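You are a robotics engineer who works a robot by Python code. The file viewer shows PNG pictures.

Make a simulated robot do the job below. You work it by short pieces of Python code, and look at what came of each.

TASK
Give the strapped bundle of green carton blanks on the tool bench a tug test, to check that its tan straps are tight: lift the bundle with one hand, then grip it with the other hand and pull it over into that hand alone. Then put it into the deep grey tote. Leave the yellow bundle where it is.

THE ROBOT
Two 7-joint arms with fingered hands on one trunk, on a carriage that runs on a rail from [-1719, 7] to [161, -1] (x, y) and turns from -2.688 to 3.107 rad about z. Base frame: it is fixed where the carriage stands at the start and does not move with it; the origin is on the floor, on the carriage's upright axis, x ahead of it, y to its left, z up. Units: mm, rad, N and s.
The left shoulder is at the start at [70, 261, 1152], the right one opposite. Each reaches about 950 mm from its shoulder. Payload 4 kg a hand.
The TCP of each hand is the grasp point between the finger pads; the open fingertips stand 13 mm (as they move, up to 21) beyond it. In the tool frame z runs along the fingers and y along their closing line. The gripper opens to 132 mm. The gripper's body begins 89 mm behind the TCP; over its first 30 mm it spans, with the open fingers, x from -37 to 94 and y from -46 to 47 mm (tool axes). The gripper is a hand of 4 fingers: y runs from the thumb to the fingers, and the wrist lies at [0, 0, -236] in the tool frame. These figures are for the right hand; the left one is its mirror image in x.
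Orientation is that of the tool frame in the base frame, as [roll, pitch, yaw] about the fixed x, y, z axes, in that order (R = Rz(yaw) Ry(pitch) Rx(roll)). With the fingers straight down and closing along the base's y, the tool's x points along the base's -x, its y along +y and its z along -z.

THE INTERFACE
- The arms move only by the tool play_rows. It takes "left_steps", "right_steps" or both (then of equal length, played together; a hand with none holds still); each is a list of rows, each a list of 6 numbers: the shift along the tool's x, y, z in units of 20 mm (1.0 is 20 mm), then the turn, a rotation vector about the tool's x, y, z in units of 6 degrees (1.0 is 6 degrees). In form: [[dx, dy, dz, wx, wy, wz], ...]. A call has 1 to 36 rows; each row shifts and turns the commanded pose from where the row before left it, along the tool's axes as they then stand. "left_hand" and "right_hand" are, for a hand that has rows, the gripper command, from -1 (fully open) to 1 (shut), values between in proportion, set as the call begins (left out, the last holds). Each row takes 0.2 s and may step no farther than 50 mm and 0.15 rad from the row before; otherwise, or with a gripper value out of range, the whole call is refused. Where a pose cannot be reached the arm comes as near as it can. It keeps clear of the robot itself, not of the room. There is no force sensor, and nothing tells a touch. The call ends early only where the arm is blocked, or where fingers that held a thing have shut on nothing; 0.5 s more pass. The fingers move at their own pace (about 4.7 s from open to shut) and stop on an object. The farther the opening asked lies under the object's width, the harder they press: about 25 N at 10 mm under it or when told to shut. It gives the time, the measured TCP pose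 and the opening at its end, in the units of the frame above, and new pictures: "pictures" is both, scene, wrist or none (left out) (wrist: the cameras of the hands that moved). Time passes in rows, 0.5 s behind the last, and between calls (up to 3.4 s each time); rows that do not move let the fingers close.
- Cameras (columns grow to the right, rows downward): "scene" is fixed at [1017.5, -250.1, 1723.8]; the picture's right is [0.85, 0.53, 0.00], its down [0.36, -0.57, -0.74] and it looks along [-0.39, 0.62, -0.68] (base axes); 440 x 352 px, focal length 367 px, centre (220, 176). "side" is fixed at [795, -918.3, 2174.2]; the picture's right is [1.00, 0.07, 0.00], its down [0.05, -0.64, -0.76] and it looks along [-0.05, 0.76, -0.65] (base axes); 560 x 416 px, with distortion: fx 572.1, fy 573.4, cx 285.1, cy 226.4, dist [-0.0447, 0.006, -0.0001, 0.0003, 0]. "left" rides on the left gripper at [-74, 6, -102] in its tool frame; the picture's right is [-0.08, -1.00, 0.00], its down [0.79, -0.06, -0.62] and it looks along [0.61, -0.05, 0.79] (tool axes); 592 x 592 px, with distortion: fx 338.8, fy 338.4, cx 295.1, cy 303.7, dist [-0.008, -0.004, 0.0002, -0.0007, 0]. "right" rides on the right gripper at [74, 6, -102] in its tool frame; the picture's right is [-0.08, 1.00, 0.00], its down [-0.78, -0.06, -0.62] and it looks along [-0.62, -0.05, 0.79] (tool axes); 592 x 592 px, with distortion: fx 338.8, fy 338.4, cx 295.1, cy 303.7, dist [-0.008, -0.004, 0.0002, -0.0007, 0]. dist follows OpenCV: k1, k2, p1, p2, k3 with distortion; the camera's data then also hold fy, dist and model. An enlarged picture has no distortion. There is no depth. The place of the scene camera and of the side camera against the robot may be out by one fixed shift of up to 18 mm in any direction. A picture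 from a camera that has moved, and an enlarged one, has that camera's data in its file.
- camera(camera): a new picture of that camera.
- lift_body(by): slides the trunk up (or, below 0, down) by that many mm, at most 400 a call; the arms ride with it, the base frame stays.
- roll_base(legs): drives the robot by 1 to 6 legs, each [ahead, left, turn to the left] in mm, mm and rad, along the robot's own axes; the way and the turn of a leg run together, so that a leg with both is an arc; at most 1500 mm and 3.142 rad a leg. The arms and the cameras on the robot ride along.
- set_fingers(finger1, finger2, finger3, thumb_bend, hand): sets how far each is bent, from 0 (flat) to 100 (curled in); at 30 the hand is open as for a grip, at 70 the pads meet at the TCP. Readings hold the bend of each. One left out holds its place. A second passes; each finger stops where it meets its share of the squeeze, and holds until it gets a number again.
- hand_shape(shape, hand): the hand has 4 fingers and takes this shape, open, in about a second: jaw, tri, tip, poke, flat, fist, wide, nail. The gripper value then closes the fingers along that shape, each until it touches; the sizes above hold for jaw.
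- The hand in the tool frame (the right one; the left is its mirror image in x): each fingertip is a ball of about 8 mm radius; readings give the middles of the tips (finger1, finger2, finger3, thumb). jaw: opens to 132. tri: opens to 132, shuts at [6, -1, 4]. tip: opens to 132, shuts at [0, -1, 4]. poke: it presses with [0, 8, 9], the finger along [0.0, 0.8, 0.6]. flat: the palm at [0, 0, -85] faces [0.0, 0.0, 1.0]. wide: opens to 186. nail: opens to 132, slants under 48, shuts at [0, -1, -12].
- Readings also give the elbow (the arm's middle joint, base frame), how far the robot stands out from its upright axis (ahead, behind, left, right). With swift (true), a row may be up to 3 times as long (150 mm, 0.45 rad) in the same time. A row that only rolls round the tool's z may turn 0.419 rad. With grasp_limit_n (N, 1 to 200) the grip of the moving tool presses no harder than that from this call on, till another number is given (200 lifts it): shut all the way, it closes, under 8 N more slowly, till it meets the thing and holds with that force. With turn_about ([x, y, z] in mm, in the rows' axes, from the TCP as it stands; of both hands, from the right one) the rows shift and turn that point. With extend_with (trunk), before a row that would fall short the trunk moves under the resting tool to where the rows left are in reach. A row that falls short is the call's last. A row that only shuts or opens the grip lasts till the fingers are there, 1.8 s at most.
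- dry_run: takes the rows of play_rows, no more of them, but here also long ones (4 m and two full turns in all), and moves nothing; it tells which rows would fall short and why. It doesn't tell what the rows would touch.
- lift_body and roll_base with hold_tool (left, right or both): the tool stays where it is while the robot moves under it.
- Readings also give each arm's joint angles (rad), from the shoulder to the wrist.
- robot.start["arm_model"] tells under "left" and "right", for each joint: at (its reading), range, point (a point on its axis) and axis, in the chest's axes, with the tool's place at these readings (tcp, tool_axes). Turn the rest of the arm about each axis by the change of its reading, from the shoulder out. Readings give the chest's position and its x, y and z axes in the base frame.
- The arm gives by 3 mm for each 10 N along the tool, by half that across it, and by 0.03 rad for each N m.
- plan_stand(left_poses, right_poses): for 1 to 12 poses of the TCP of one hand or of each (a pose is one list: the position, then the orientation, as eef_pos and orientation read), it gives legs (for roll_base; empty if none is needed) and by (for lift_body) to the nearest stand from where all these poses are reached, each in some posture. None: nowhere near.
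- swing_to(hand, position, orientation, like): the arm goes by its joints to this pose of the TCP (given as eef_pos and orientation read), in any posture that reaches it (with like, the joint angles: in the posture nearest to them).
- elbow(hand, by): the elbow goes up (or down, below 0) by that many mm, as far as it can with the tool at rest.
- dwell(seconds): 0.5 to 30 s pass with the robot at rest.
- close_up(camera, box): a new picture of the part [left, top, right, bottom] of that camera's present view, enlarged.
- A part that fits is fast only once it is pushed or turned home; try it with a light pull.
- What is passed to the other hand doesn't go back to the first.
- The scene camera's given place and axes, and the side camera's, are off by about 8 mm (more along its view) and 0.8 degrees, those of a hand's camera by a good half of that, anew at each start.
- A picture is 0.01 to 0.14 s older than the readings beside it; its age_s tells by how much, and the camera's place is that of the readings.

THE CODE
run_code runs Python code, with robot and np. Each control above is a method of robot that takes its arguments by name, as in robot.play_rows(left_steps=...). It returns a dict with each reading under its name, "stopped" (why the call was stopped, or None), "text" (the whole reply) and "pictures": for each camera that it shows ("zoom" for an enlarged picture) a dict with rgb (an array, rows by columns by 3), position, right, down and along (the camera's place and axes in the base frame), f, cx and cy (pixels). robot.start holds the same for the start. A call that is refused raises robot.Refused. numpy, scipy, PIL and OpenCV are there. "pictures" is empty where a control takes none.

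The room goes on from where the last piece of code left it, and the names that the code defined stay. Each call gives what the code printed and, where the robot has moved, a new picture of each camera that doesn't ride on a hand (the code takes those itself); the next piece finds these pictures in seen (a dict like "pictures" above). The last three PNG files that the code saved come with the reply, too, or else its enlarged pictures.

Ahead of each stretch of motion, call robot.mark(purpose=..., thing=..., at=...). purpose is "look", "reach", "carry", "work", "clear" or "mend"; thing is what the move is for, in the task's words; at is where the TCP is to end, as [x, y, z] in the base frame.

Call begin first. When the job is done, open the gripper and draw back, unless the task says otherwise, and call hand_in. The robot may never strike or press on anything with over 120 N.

Request:
begin()

```text
The code runs in /workdir/runs/start0.
time: 0.0
left_eef_pos: [477.1, 470.4, 1315.9]
left_orientation: [-3.141, 0.0, 3.141]
left_grip_width: 131.9
left_shape: jaw
left_bend: [30.0, 30.0, 30.0, 30.0]
left_fingertips: [[-22.7, 74.3, 5.3], [0.3, 74.3, 4.7], [22.4, 73.7, 4.2], [-0.6, -76.1, 3.8]]
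left_joint angles: [-0.223, 2.464, 0.276, 1.119, -0.744, 1.866, -1.656]
left_elbow: [162.7, 488.8, 1435.6]
right_eef_pos: [558.2, -1.8, 1342.4]
right_orientation: [3.139, 0.0, 3.14]
right_grip_width: 131.8
right_shape: jaw
right_bend: [30.0, 30.0, 30.0, 30.0]
right_fingertips: [[23.1, 73.6, 4.7], [0.5, 73.7, 5.4], [-23.0, 74.6, 5.2], [-0.1, -74.7, 3.7]]
right_joint angles: [2.391, -0.096, -1.686, 0.759, 2.309, -2.011, -0.593]
right_elbow: [323.8, -193.7, 1418.9]
trunk travel left (down, up): [-629.0, 311.0]
robot x, y, heading: [0.9, -0.2, 0.002]
stands out: [608.0, 1929.0, 585.0, 324.0]
chest position: [-0.1, -1.1, 1151.3]
chest axes: [[1.0, 0.0, 0.0], [0.0, 1.0, 0.0], [0.0, 0.0, 1.0]]
at 0 s; pictures: scene, side
```

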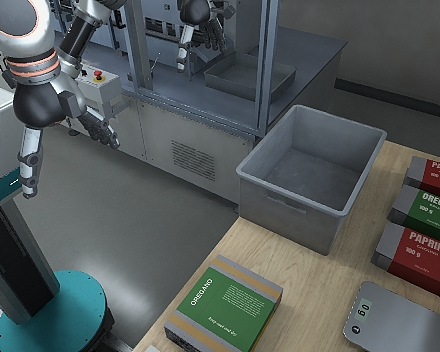

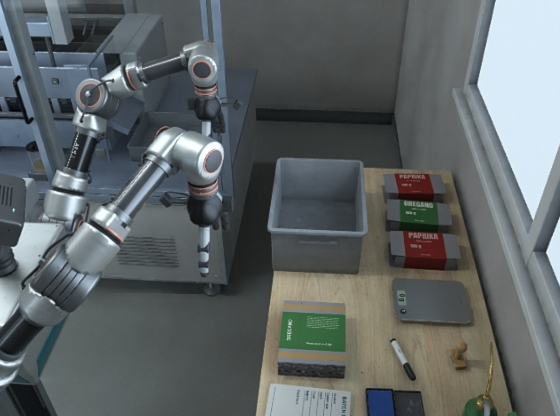

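```python
import json
from PIL import Image
print({k:(v if k not in('pictures',) else list(v)) for k,v in robot.start.items()})
for c,p in robot.start['pictures'].items():
    print(c,{k:v for k,v in p.items() if k!='rgb'})
def save(p,name,s=1):
    im=Image.fromarray(p['rgb'])
    if s!=1: im=im.resize((int(im.width*s),int(im.height*s)),Image.LANCZOS)
    im.save(name)
z1=robot.close_up(camera='scene',box=[150,240,300,352])['pictures']['zoom']
z2=robot.close_up(camera='side',box=[260,285,370,395])['pictures']['zoom']
for p in (z1,z2): print(p['rgb'].shape,{k:v for k,v in p.items() if k!='rgb'})
save(z1,'z1.png');save(z2,'z2.png')
save(robot.start['pictures']['side'],'side.png',2)
```

```text
{'stopped': None, 'text': 'time: 0.0\nleft_eef_pos: [477.1, 470.4, 1315.9]\nleft_orientation: [-3.141, 0.0, 3.141]\nleft_grip_width: 131.9\nleft_shape: jaw\nleft_bend: [30.0, 30.0, 30.0, 30.0]\nleft_fingertips: [[-22.7, 74.3, 5.3], [0.3, 74.3, 4.7], [22.4, 73.7, 4.2], [-0.6, -76.1, 3.8]]\nleft_joint angles: [-0.223, 2.464, 0.276, 1.119, -0.744, 1.866, -1.656]\nleft_elbow: [162.7, 488.8, 1435.6]\nright_eef_pos: [558.2, -1.8, 1342.4]\nright_orientation: [3.139, 0.0, 3.14]\nright_grip_width: 131.8\nright_shape: jaw\nright_bend: [30.0, 30.0, 30.0, 30.0]\nright_fingertips: [[23.1, 73.6, 4.7], [0.5, 73.7, 5.4], [-23.0, 74.6, 5.2], [-0.1, -74.7, 3.7]]\nright_joint angles: [2.391, -0.096, -1.686, 0.759, 2.309, -2.011, -0.593]\nright_elbow: [323.8, -193.7, 1418.9]\ntrunk travel left (down, up): [-629.0, 311.0]\nrobot x, y, heading: [0.9, -0.2, 0.002]\nstands out: [608.0, 1929.0, 585.0, 324.0]\nchest position: [-0.1, -1.1, 1151.3]\nchest axes: [[1.0, 0.0, 0.0], [0.0, 1.0, 0.0], [0.0, 0.0, 1.0]]', 'time': 0.0, 'left_eef_pos': [477.1, 470.4, 1315.9], 'left_orientation': [-3.141, 0.0, 3.141], 'left_grip_width':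 131.9, 'left_shape': 'jaw', 'left_bend': [30.0, 30.0, 30.0, 30.0], 'left_fingertips': [[-22.7, 74.3, 5.3], [0.3, 74.3, 4.7], [22.4, 73.7, 4.2], [-0.6, -76.1, 3.8]], 'left_joint angles': [-0.223, 2.464, 0.276, 1.119, -0.744, 1.866, -1.656], 'left_elbow': [162.7, 488.8, 1435.6], 'right_eef_pos': [558.2, -1.8, 1342.4], 'right_orientation': [3.139, 0.0, 3.14], 'right_grip_width': 131.8, 'right_shape': 'jaw', 'right_bend': [30.0, 30.0, 30.0, 30.0], 'right_fingertips': [[23.1, 73.6, 4.7], [0.5, 73.7, 5.4], [-23.0, 74.6, 5.2], [-0.1, -74.7, 3.7]], 'right_joint angles': [2.391, -0.096, -1.686, 0.759, 2.309, -2.011, -0.593], 'right_elbow': [323.8, -193.7, 1418.9], 'trunk travel left (down, up)': [-629.0, 311.0], 'robot x, y, heading': [0.9, -0.2, 0.002], 'stands out': [608.0, 1929.0, 585.0, 324.0], 'chest position': [-0.1, -1.1, 1151.3], 'chest axes': [[1.0, 0.0, 0.0], [0.0, 1.0, 0.0], [0.0, 0.0, 1.0]], 'pictures': ['scene', 'right', 'left', 'side'], 'arm_model': {'left': {'at': [-0.22288, 2.46475, 0.27576, 1.11841, -0.74403, 1.86541, -1.65702], 'range': [[-1.15192, 2.96706], [-0.40143, 2.56563], [-2.56563, 2.56563], [0.03491, 2.51327], [-2.86234, 2.86234], [-2.00713, 2.00713], [-3.00197, 3.00197]], 'point': [[70.0, 187.9, 0.0], [70.0, 261.0, 0.0], [89.3, 331.0, 85.0], [164.8, 487.7, 281.8], [257.1, 517.0, 334.6], [476.8, 471.1, 399.9], [476.9, 471.2, 344.9]], 'axis': [[0.0, -1.0, 0.0], [0.9753, 0.0, -0.221], [-0.1723, -0.6263, -0.7603], [0.1323, 0.7501, -0.6479], [-0.9532, -0.0829, -0.2906], [-0.0867, 0.9962, 0.0002], [-0.0002, -0.0002, 1.0]], 'slides': [False, False, False, False, False, False, False], 'tcp': [476.9, 471.2, 163.6], 'tool_axes': [[-1.0, -0.0006, -0.0002], [-0.0006, 1.0, 0.0002], [0.0002, 0.0002, -1.0]]}, 'right': {'at': [2.3911, -0.09617, -1.68599, 0.75939, 2.30855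, -2.00992, -0.59271], 'range': [[-1.15192, 2.96706], [-0.40143, 2.56563], [-2.56563, 2.56563], [0.03491, 2.51327], [-2.86234, 2.86234], [-2.00713, 2.00713], [-3.00197, 3.00197]], 'point': [[70.0, -188.0, 0.0], [70.0, -261.1, 0.0], [145.9, -250.3, 81.4], [323.5, -194.3, 266.6], [391.2, -135.3, 330.7], [558.4, -2.9, 426.4], [558.5, -2.9, 371.4]], 'axis': [[0.0, -1.0, 0.0], [0.7313, 0.0, -0.682], [0.6789, 0.096, 0.728], [-0.734, 0.1145, 0.6694], [0.5054, 0.7504, 0.4259], [0.8294, -0.5587, 0.0002], [0.0006, 0.0005, -1.0]], 'slides': [False, False, False, False, False, False, False], 'tcp': [558.6, -2.8, 190.0], 'tool_axes': [[-1.0, 0.0002, -0.0006], [0.0002, 1.0, 0.0005], [0.0006, 0.0005, -1.0]]}}}
scene {'position': array([1017.5, -250.1, 1723.8]), 'right': array([0.8472, 0.5313, 0.    ]), 'down': array([ 0.3601, -0.5742, -0.7352]), 'along': array([-0.3906,  0.6229, -0.6778]), 'f': 367.0, 'cx': 220.0, 'cy': 176.0, 'age_s': 0.113}
right {'position': array([ 482.9,    4.7, 1442.5]), 'right': array([7.79e-02, 9.97e-01, 6.00e-04]), 'down': array([ 0.7834, -0.0616,  0.6185]), 'along': array([ 0.6167, -0.0478, -0.7858]), 'f': 338.8, 'cx': 295.1, 'cy': 303.7, 'fy': 338.4, 'dist': array([-0.008 , -0.004 ,  0.0002, -0.0007,  0.    ]), 'model': 'radial', 'age_s': 0.095}
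left {'position': array([ 549.5,  476.1, 1417.9]), 'right': array([ 7.890e-02, -9.968e-01, -7.000e-04]), 'down': array([-0.7848, -0.0625,  0.6166]), 'along': array([-0.6147, -0.0481, -0.7873]), 'f': 338.8, 'cx': 295.1, 'cy': 303.7, 'fy': 338.4, 'dist': array([-0.008 , -0.004 ,  0.0002, -0.0007,  0.    ]), 'model': 'radial', 'age_s': 0.101}
side {'position': array([ 795. , -918.3, 2174.2]), 'right': array([0.9974, 0.0719, 0.    ]), 'down': array([ 0.0464, -0.6435, -0.7641]), 'along': array([-0.0549,  0.7621, -0.6451]), 'f': 572.1, 'cx': 285.1, 'cy': 226.4, 'fy': 573.4, 'dist': array([-0.0447,  0.006 , -0.0001,  0.0003,  0.    ]), 'model': 'radial', 'age_s': 0.115}
(352, 440, 3) {'position': array([1017.5, -250.1, 1723.8]), 'right': array([0.8472, 0.5313, 0.    ]), 'down': array([ 0.3601, -0.5742, -0.7352]), 'along': array([-0.3906,  0.6229, -0.6778]), 'f': 1076.5, 'cx': 205.3, 'cy': -164.3, 'age_s': 0.113}
(414, 560, 3) {'position': array([ 795. , -918.3, 2174.2]), 'right': array([0.9974, 0.0719, 0.    ]), 'down': array([ 0.0464, -0.6435, -0.7641]), 'along': array([-0.0549,  0.7621, -0.6451]), 'f': 2139.9, 'cx': 167.7, 'cy': -218.9, 'age_s': 0.115}
at 0 s; pictures: z1.png, z2.png, side.png
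```

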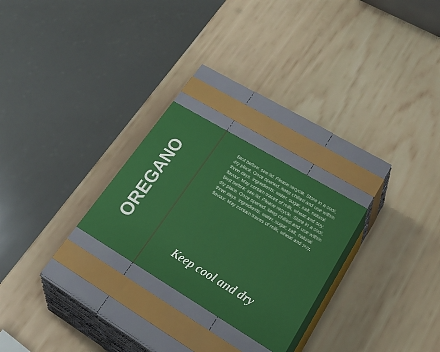

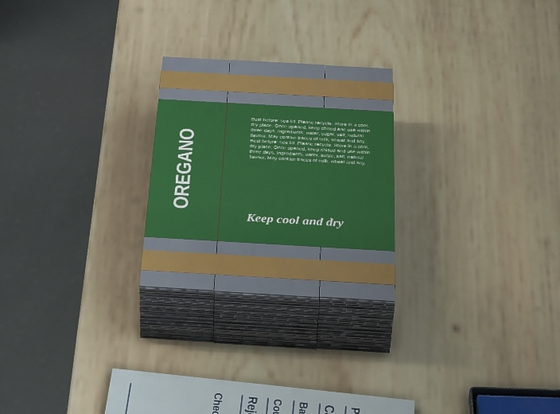

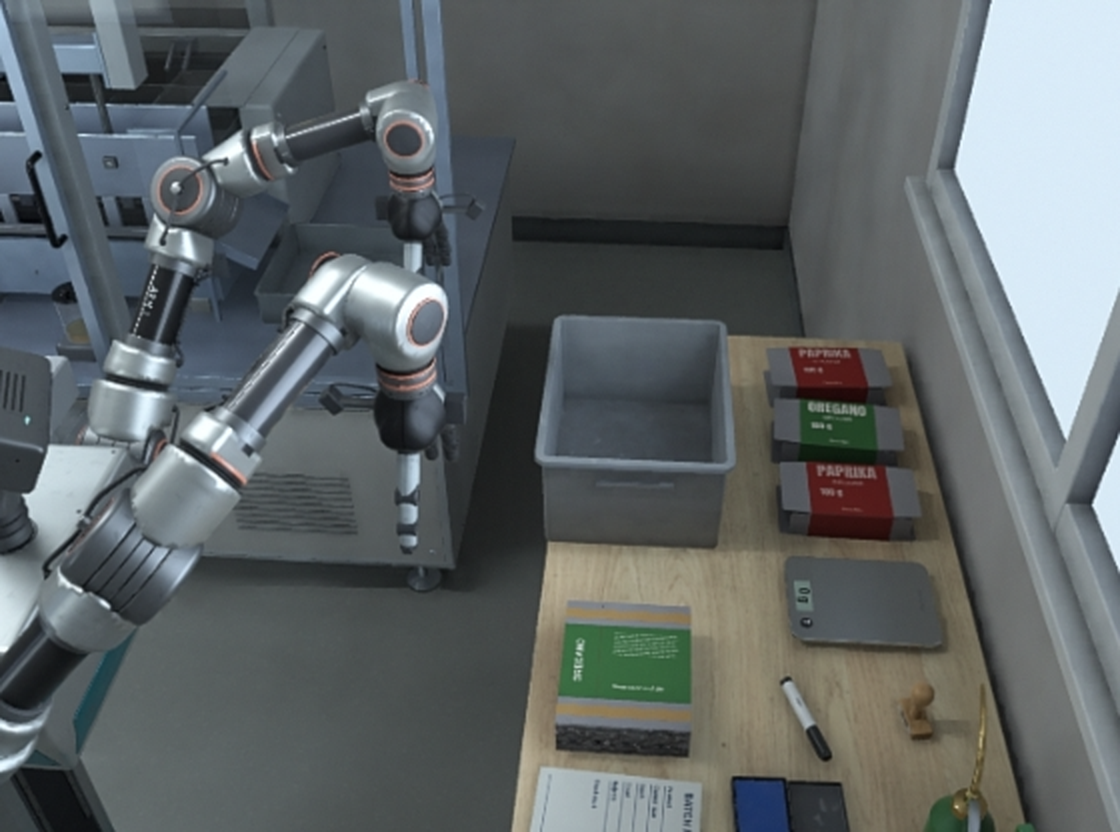

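```python
save(robot.start['pictures']['right'],'r.png',1.6)
save(robot.start['pictures']['left'],'l.png',1.3)
save(robot.start['pictures']['scene'],'s.png',2.5)
```

```text
at 0 s; pictures: r.png, l.png, s.png
```

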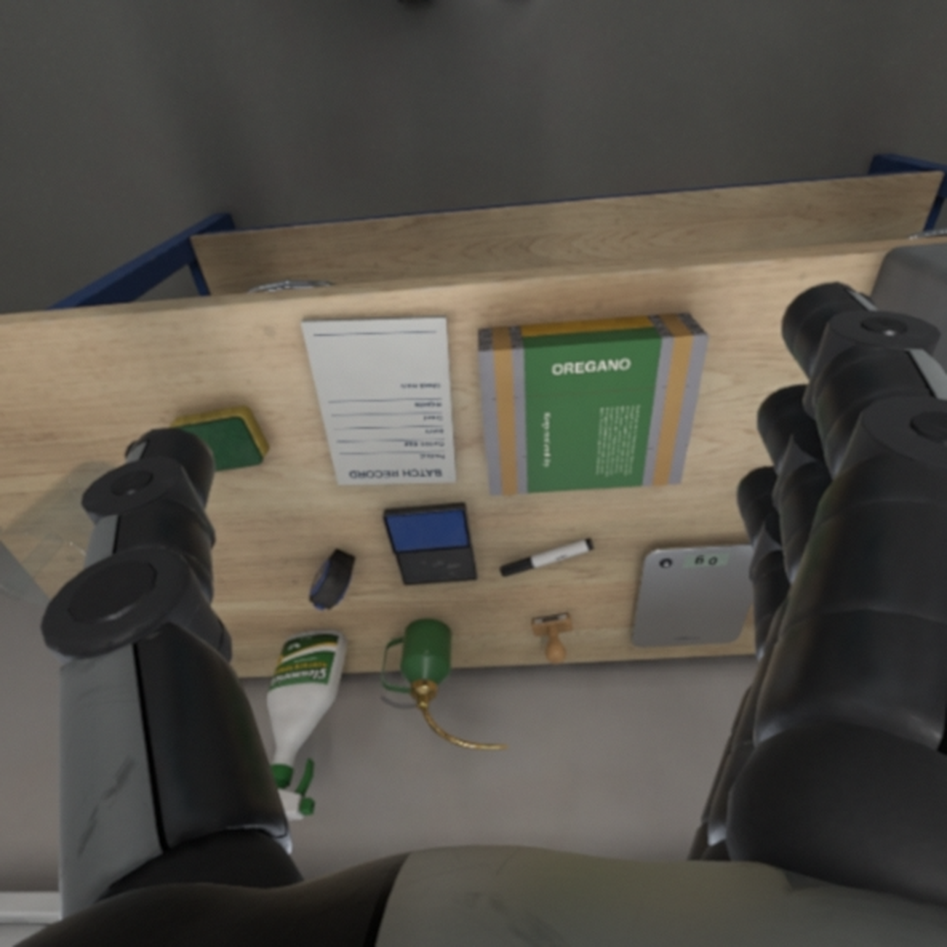

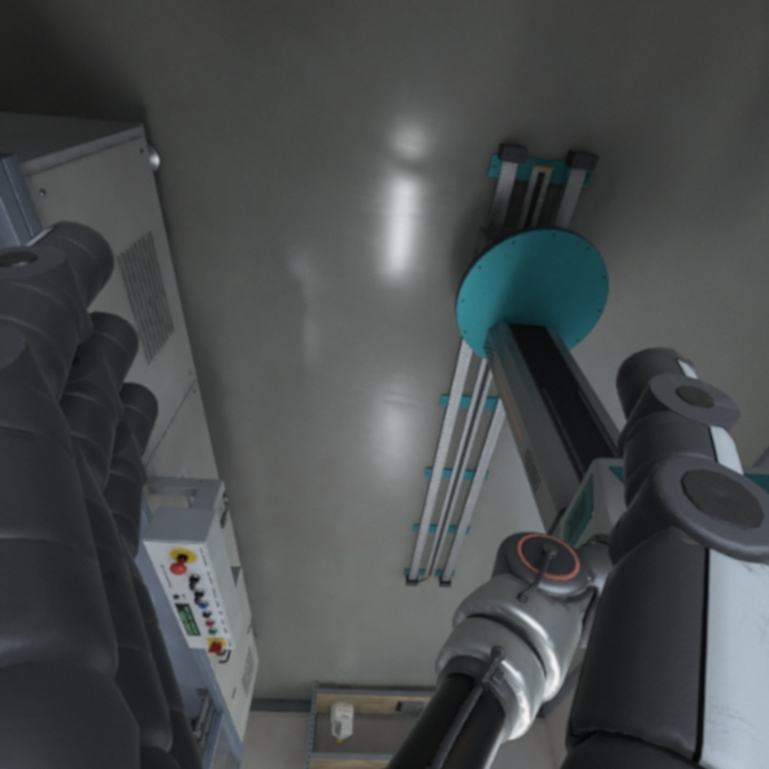

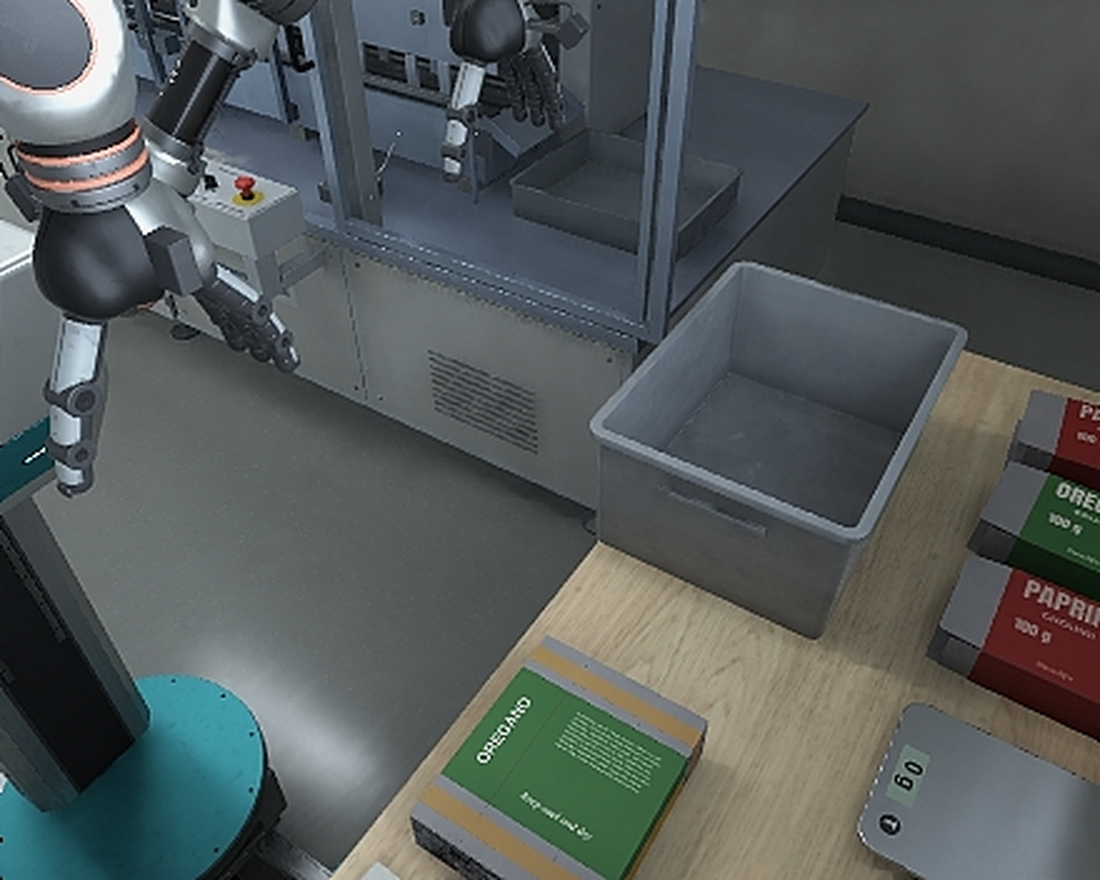

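```python
z3=robot.close_up(camera='right',box=[290,175,450,335])['pictures']['zoom']
z4=robot.close_up(camera='scene',box=[225,280,305,352])['pictures']['zoom']
z5=robot.close_up(camera='side',box=[268,330,358,396])['pictures']['zoom']
save(z3,'z3.png',1.6);save(z4,'z4.png',2);save(z5,'z5.png',2)
for p in (z3,z4,z5): print(p['rgb'].shape,{k:v for k,v in p.items() if k!='rgb'})
```

```text
(592, 592, 3) {'position': array([ 482.9,    4.7, 1442.5]), 'right': array([7.79e-02, 9.97e-01, 6.00e-04]), 'down': array([ 0.7834, -0.0616,  0.6185]), 'along': array([ 0.6167, -0.0478, -0.7858]), 'f': 1247.5, 'cx': 18.8, 'cy': 476.3, 'age_s': 0.095}
(352, 440, 3) {'position': array([1017.5, -250.1, 1723.8]), 'right': array([0.8472, 0.5313, 0.    ]), 'down': array([ 0.3601, -0.5742, -0.7352]), 'along': array([-0.3906,  0.6229, -0.6778]), 'f': 1794.2, 'cx': -0.0, 'cy': -508.4, 'age_s': 0.113}
(414, 560, 3) {'position': array([ 795. , -918.3, 2174.2]), 'right': array([0.9974, 0.0719, 0.    ]), 'down': array([ 0.0464, -0.6435, -0.7641]), 'along': array([-0.0549,  0.7621, -0.6451]), 'f': 3543.7, 'cx': 106.2, 'cy': -640.4, 'age_s': 0.115}
at 0 s; pictures: z3.png, z4.png, z5.png
```

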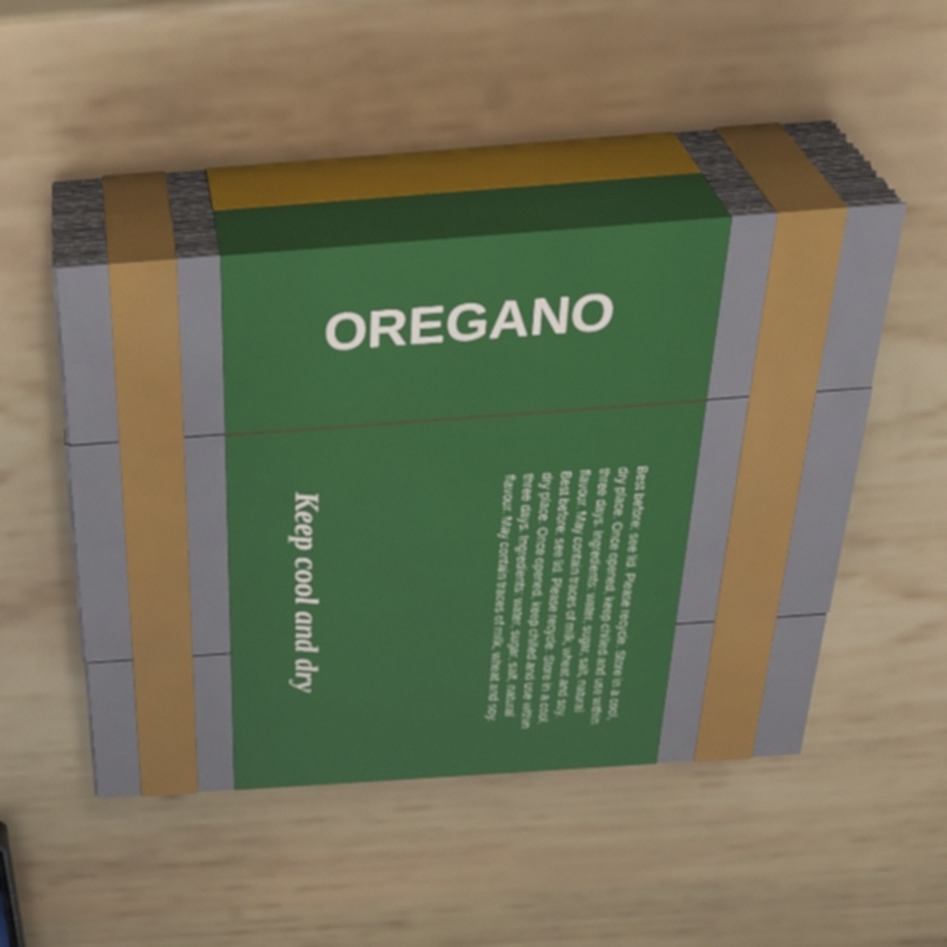

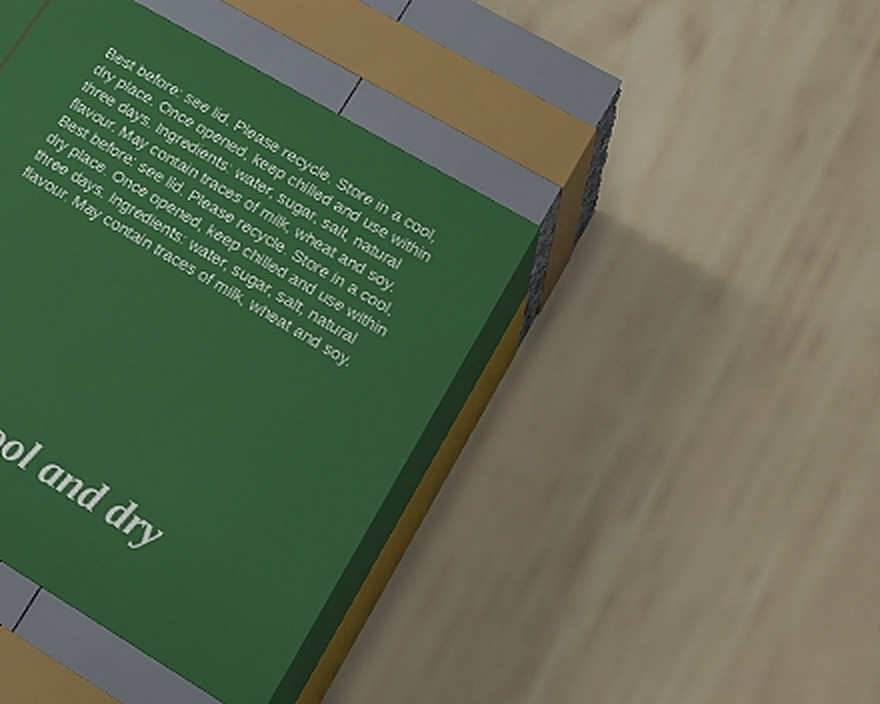

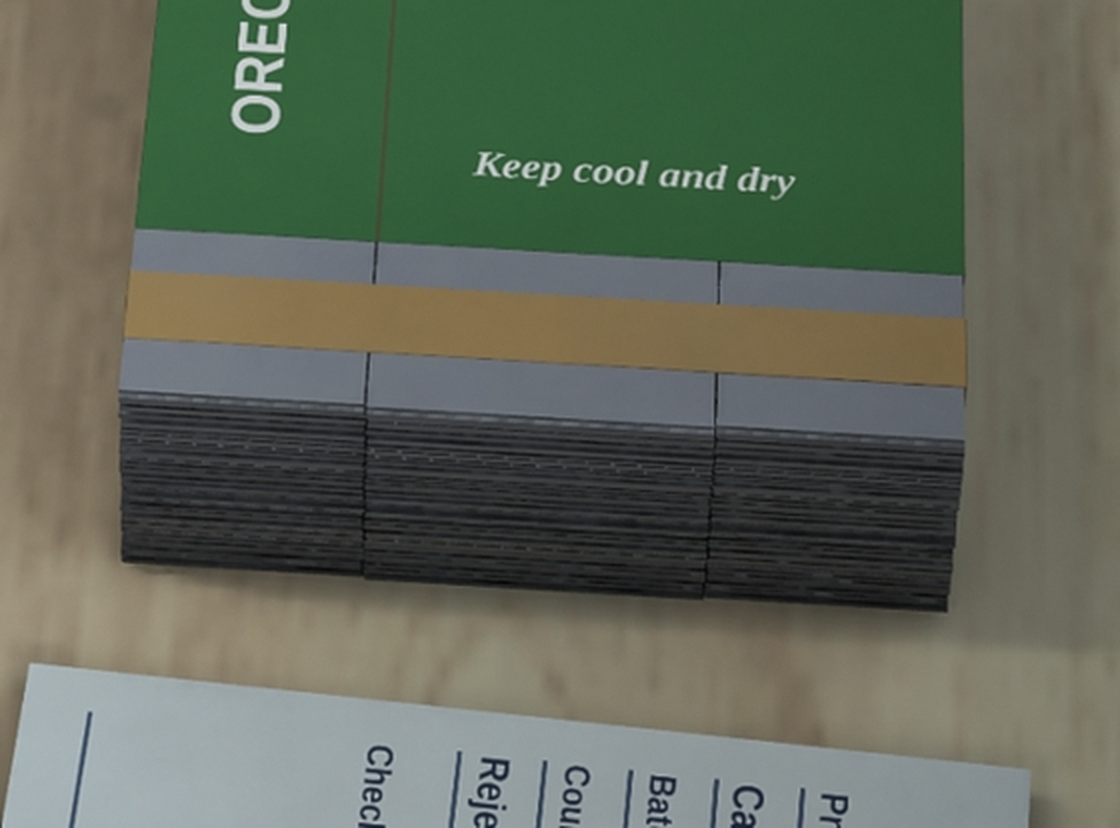

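```python
import cv2
def ray(p,u,v):
    if 'dist' in p:
        K=np.array([[p['f'],0,p['cx']],[0,p.get('fy',p['f']),p['cy']],[0,0,1]])
        x,y=cv2.undistortPoints(np.array([[[u,v]]],float),K,np.array(p['dist']))[0,0]
    else:
        x=(u-p['cx'])/p['f'];y=(v-p['cy'])/p.get('fy',p['f'])
    d=np.array(p['along'])+x*np.array(p['right'])+y*np.array(p['down'])
    return np.array(p['position'],float),d/np.linalg.norm(d)
def tri(*obs):
    A=np.zeros((3,3));b=np.zeros(3);R=[ray(*o) for o in obs]
    for o,d in R:
        M=np.eye(3)-np.outer(d,d);A+=M;b+=M@o
    X=np.linalg.solve(A,b)
    return X.round(1),[round(float(np.linalg.norm(np.cross(X-o,d))),1) for o,d in R]
def onz(p,u,v,z):
    o,d=ray(p,u,v);return (o+d*(z-o[2])/d[2]).round(1)
def proj(p,X):
    X=np.array(X,float)-p['position'];x=X@p['right']/(X@p['along']);y=X@p['down']/(X@p['along'])
    if 'dist' in p:
        k1,k2,p1,p2,k3=p['dist'];r2=x*x+y*y;s=1+k1*r2+k2*r2*r2+k3*r2**3
        x,y=x*s+2*p1*x*y+p2*(r2+2*x*x),y*s+p1*(r2+2*y*y)+2*p2*x*y
    return np.array([p['cx']+p['f']*x,p['cy']+p.get('fy',p['f'])*y])
A=tri((z3,55/1.6,268/1.6),(z5,119/2,389/2),(z1,40.5,274))
B=tri((z3,906/1.6,203/1.6),(z2,162.5,56.5),(z1,202,65))
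C=tri((z3,802/1.6,754/1.6),(z2,392.5,68),(z4,621/2,81/2))
D=tri((z3,96/1.6,797/1.6),(z5,964/2,438/2))
A0=tri((z3,52/1.6,182/1.6),(z5,122/2,562/2))
for n,x in zip('A B C D A0'.split(),(A,B,C,D,A0)):print(n,x)
S=robot.start['pictures']['scene'];Sd=robot.start['pictures']['side']
for n,a,b in [('rim -x-y',(592,428),(535,460)),('rim -x+y',(738,261),(555,316)),('rim+x+y',(968,330),(726,321)),('rim +x-y',(862,545),(736,470)),('bot+x-y',(819,637),(717,546)),('bot-x-y',(598,541),(546,540))]:
    print(n,tri((S,a[0]/2.5,a[1]/2.5),(Sd,b[0]/2,b[1]/2)))
z6=robot.close_up(camera='scene',box=[225,95,400,260])['pictures']['zoom']
z7=robot.close_up(camera='side',box=[255,150,385,280])['pictures']['zoom']
save(z6,'z6.png',2.3);save(z7,'z7.png',2)
```

```text
A (array([712.3,  -3.5, 934.7]), [2.7, 3.1, 3.9])
B (array([712.9, 224.3, 926.2]), [2.2, 4.6, 3.2])
C (array([895.5, 221.8, 931.8]), [3.6, 7.8, 4.7])
D (array([888.4,  -6.8, 943.5]), [2.0, 2.0])
A0 (array([710. ,  -6.5, 879.2]), [0.4, 0.4])
rim -x-y (array([ 640.5,  441.7, 1011. ]), [4.9, 4.9])
rim -x+y (array([ 640.9,  848.7, 1017.1]), [9.2, 9.2])
rim+x+y (array([957.6, 887.2, 995.4]), [8.8, 8.8])
rim +x-y (array([958.5, 464.6, 984.9]), [0.8, 0.8])
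bot+x-y (array([945. , 472. , 804.9]), [1.6, 1.6])
bot-x-y (array([656.5, 441.6, 830.5]), [0.0, 0.0])
at 0 s; pictures: z6.png, z7.png
```

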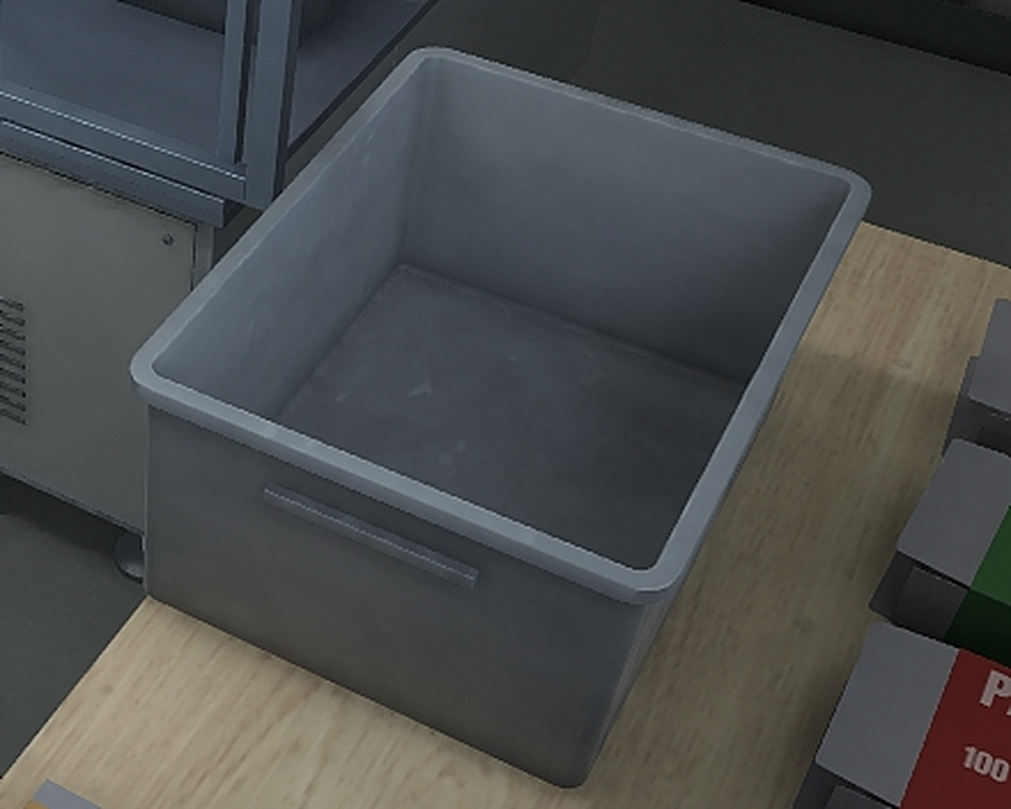

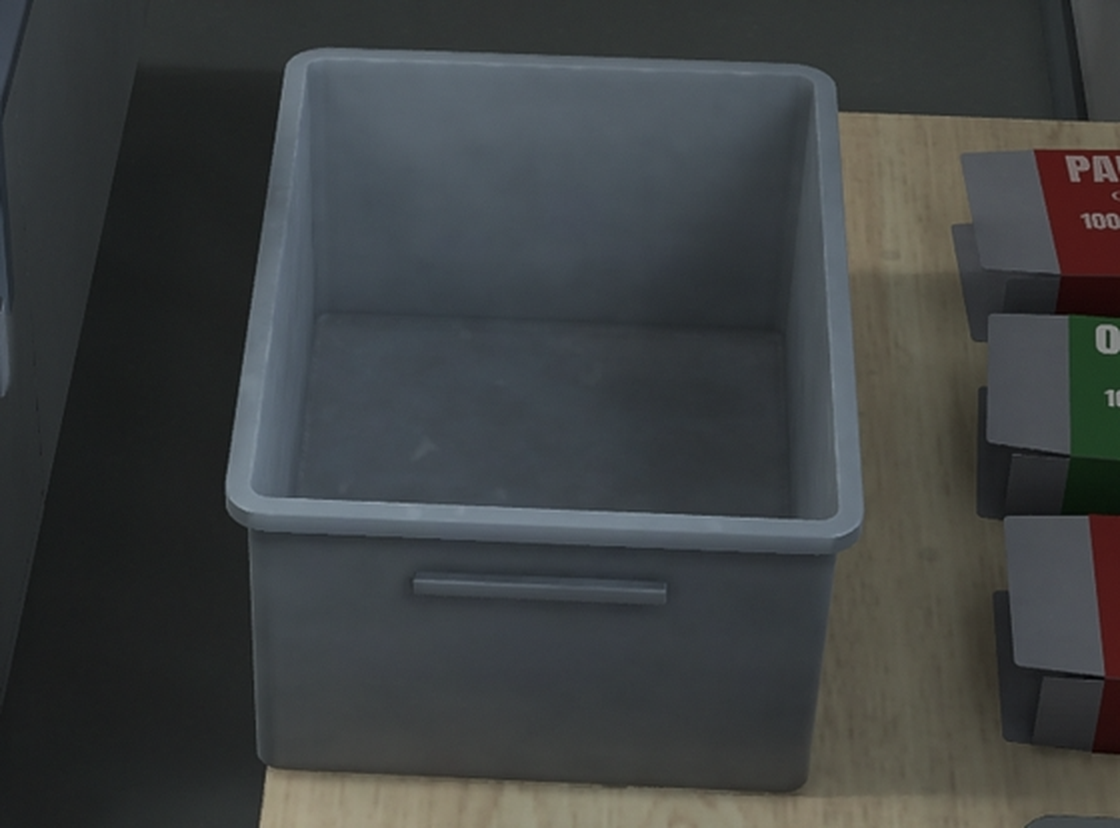

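```python
from scipy.spatial.transform import Rotation as Rot
from PIL import ImageDraw
def RM(o): return Rot.from_euler('xyz',o).as_matrix()
st=robot.start
def tips(st,h):
    return np.array(st[h+'_eef_pos'])+np.array(st[h+'_fingertips'])@RM(st[h+'_orientation']).T
def overlay(p,pts,name,s=2,rad=None):
    im=Image.fromarray(p['rgb']);im=im.resize((int(im.width*s),int(im.height*s)),Image.LANCZOS);d=ImageDraw.Draw(im)
    for X in pts:
        u,v=proj(p,X)*s
        r=3 if rad is None else rad*p['f']*s/((np.array(X)-p['position'])@p['along'])
        d.ellipse([u-r,v-r,u+r,v+r],outline=(255,0,0))
        print(name,np.round(X,1),round(u,1),round(v,1),round(r,1))
    im.save(name)
z8=robot.close_up(camera='scene',box=[5,105,130,205])['pictures']['zoom']
z9=robot.close_up(camera='side',box=[165,205,270,283])['pictures']['zoom']
z10=robot.close_up(camera='scene',box=[160,10,245,78])['pictures']['zoom']
overlay(z8,tips(st,'right'),'z8.png',2.3,8);overlay(z9,tips(st,'right'),'z9.png',2,8);overlay(z10,tips(st,'left'),'z10.png',2.3,8)
```

```text
z8.png [ 535.2   71.8 1337.9] 655.7 233.1 36.5
z8.png [ 557.8   71.9 1337.2] 730.4 268.5 37.0
z8.png [ 581.3   72.8 1337.4] 811.9 300.9 37.5
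z8.png [ 558.2  -76.5 1338.5] 133.0 673.2 43.3
z9.png [ 535.2   71.8 1337.9] 407.3 179.6 37.1
z9.png [ 557.8   71.9 1337.2] 511.3 186.7 37.1
z9.png [ 581.3   72.8 1337.4] 619.9 188.4 37.1
z9.png [ 558.2  -76.5 1338.5] 385.8 663.0 40.6
z10.png [ 499.8  544.7 1310.6] 641.6 461.1 35.8
z10.png [ 476.8  544.7 1311.2] 555.9 435.6 35.5
z10.png [ 454.7  544.1 1311.7] 473.5 412.8 35.2
z10.png [ 477.7  394.3 1312.1] 150.7 693.2 39.2
at 0 s; pictures: z8.png, z9.png, z10.png
```

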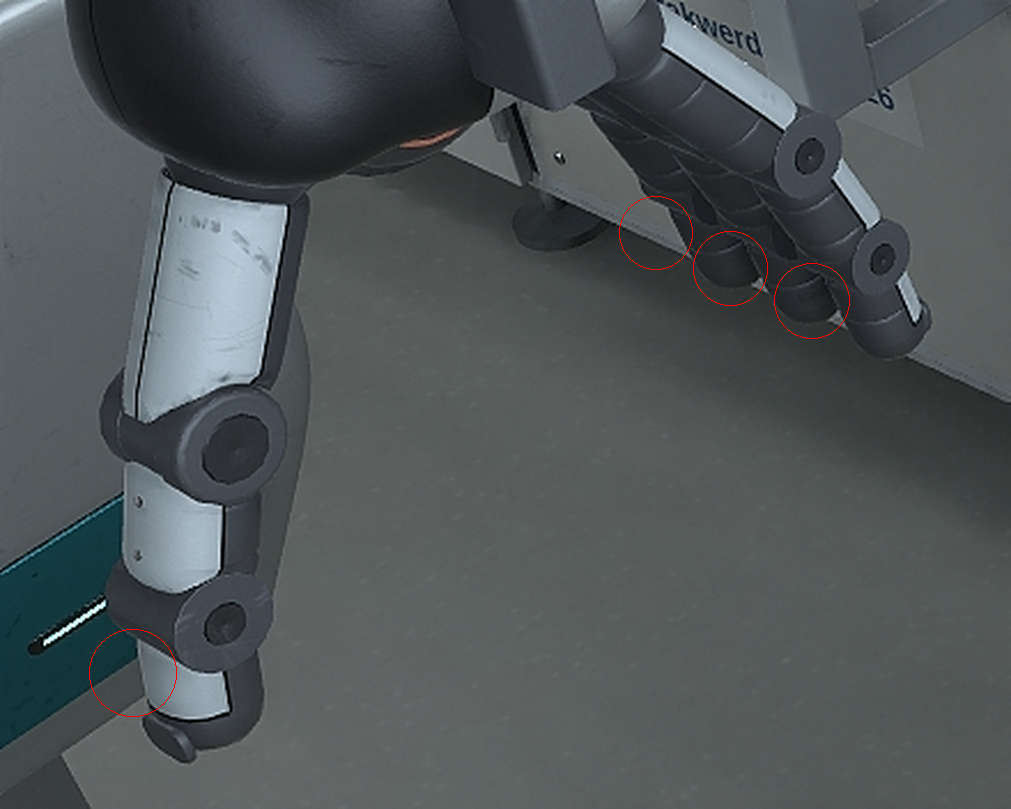

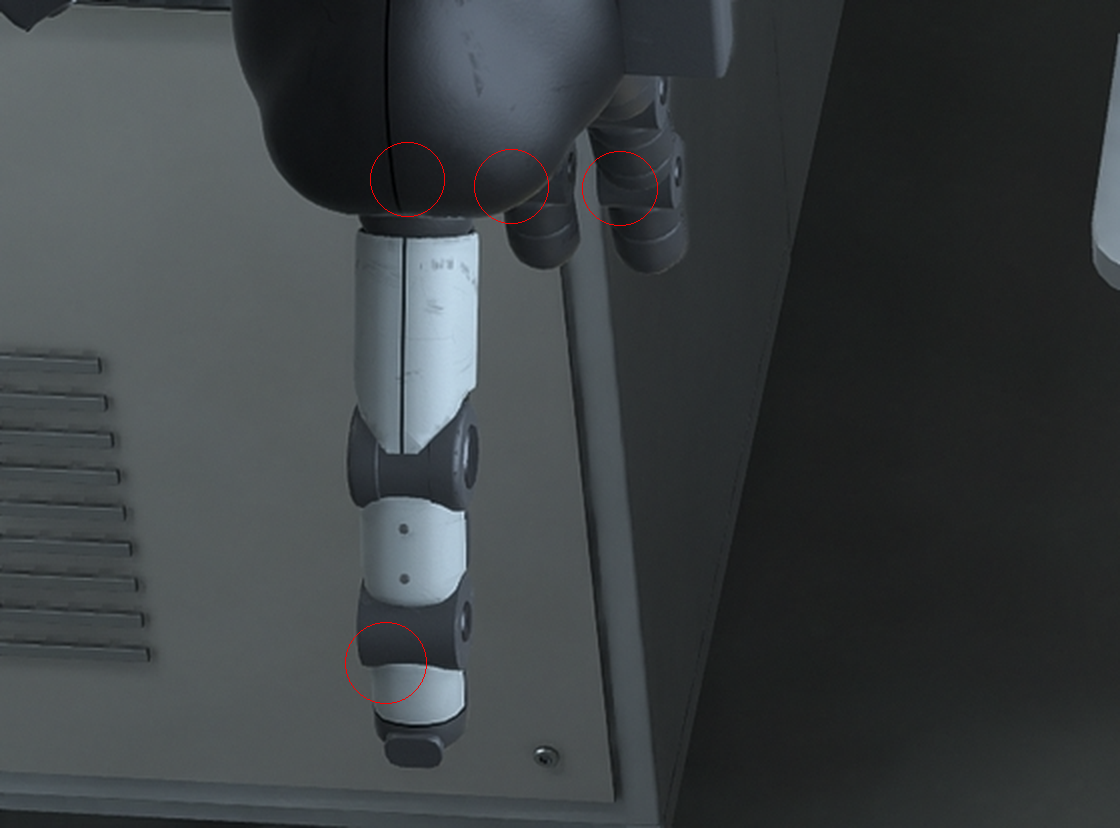

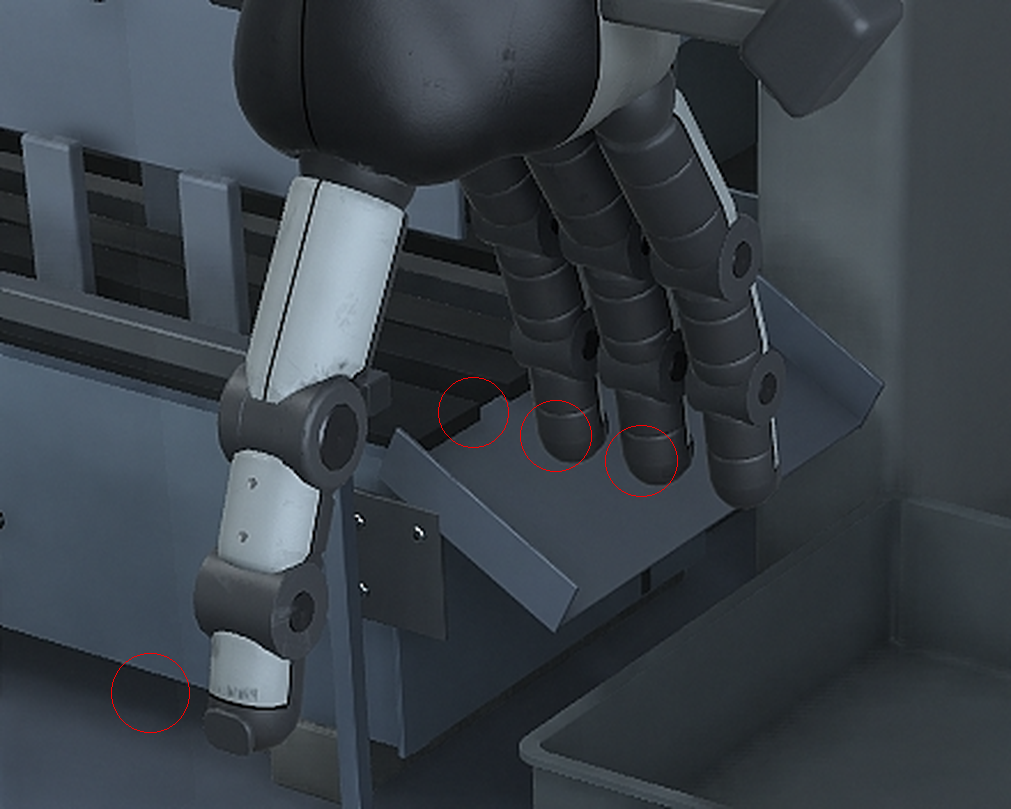

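```python
z11=robot.close_up(camera='side',box=[255,265,480,416])['pictures']['zoom']
z12=robot.close_up(camera='right',box=[180,140,490,450])['pictures']['zoom']
z13=robot.close_up(camera='scene',box=[130,130,440,352])['pictures']['zoom']
save(z11,'z11.png',2.4);save(z12,'z12.png',2);save(z13,'z13.png',2.8)
```

```text
at 0 s; pictures: z11.png, z12.png, z13.png
```

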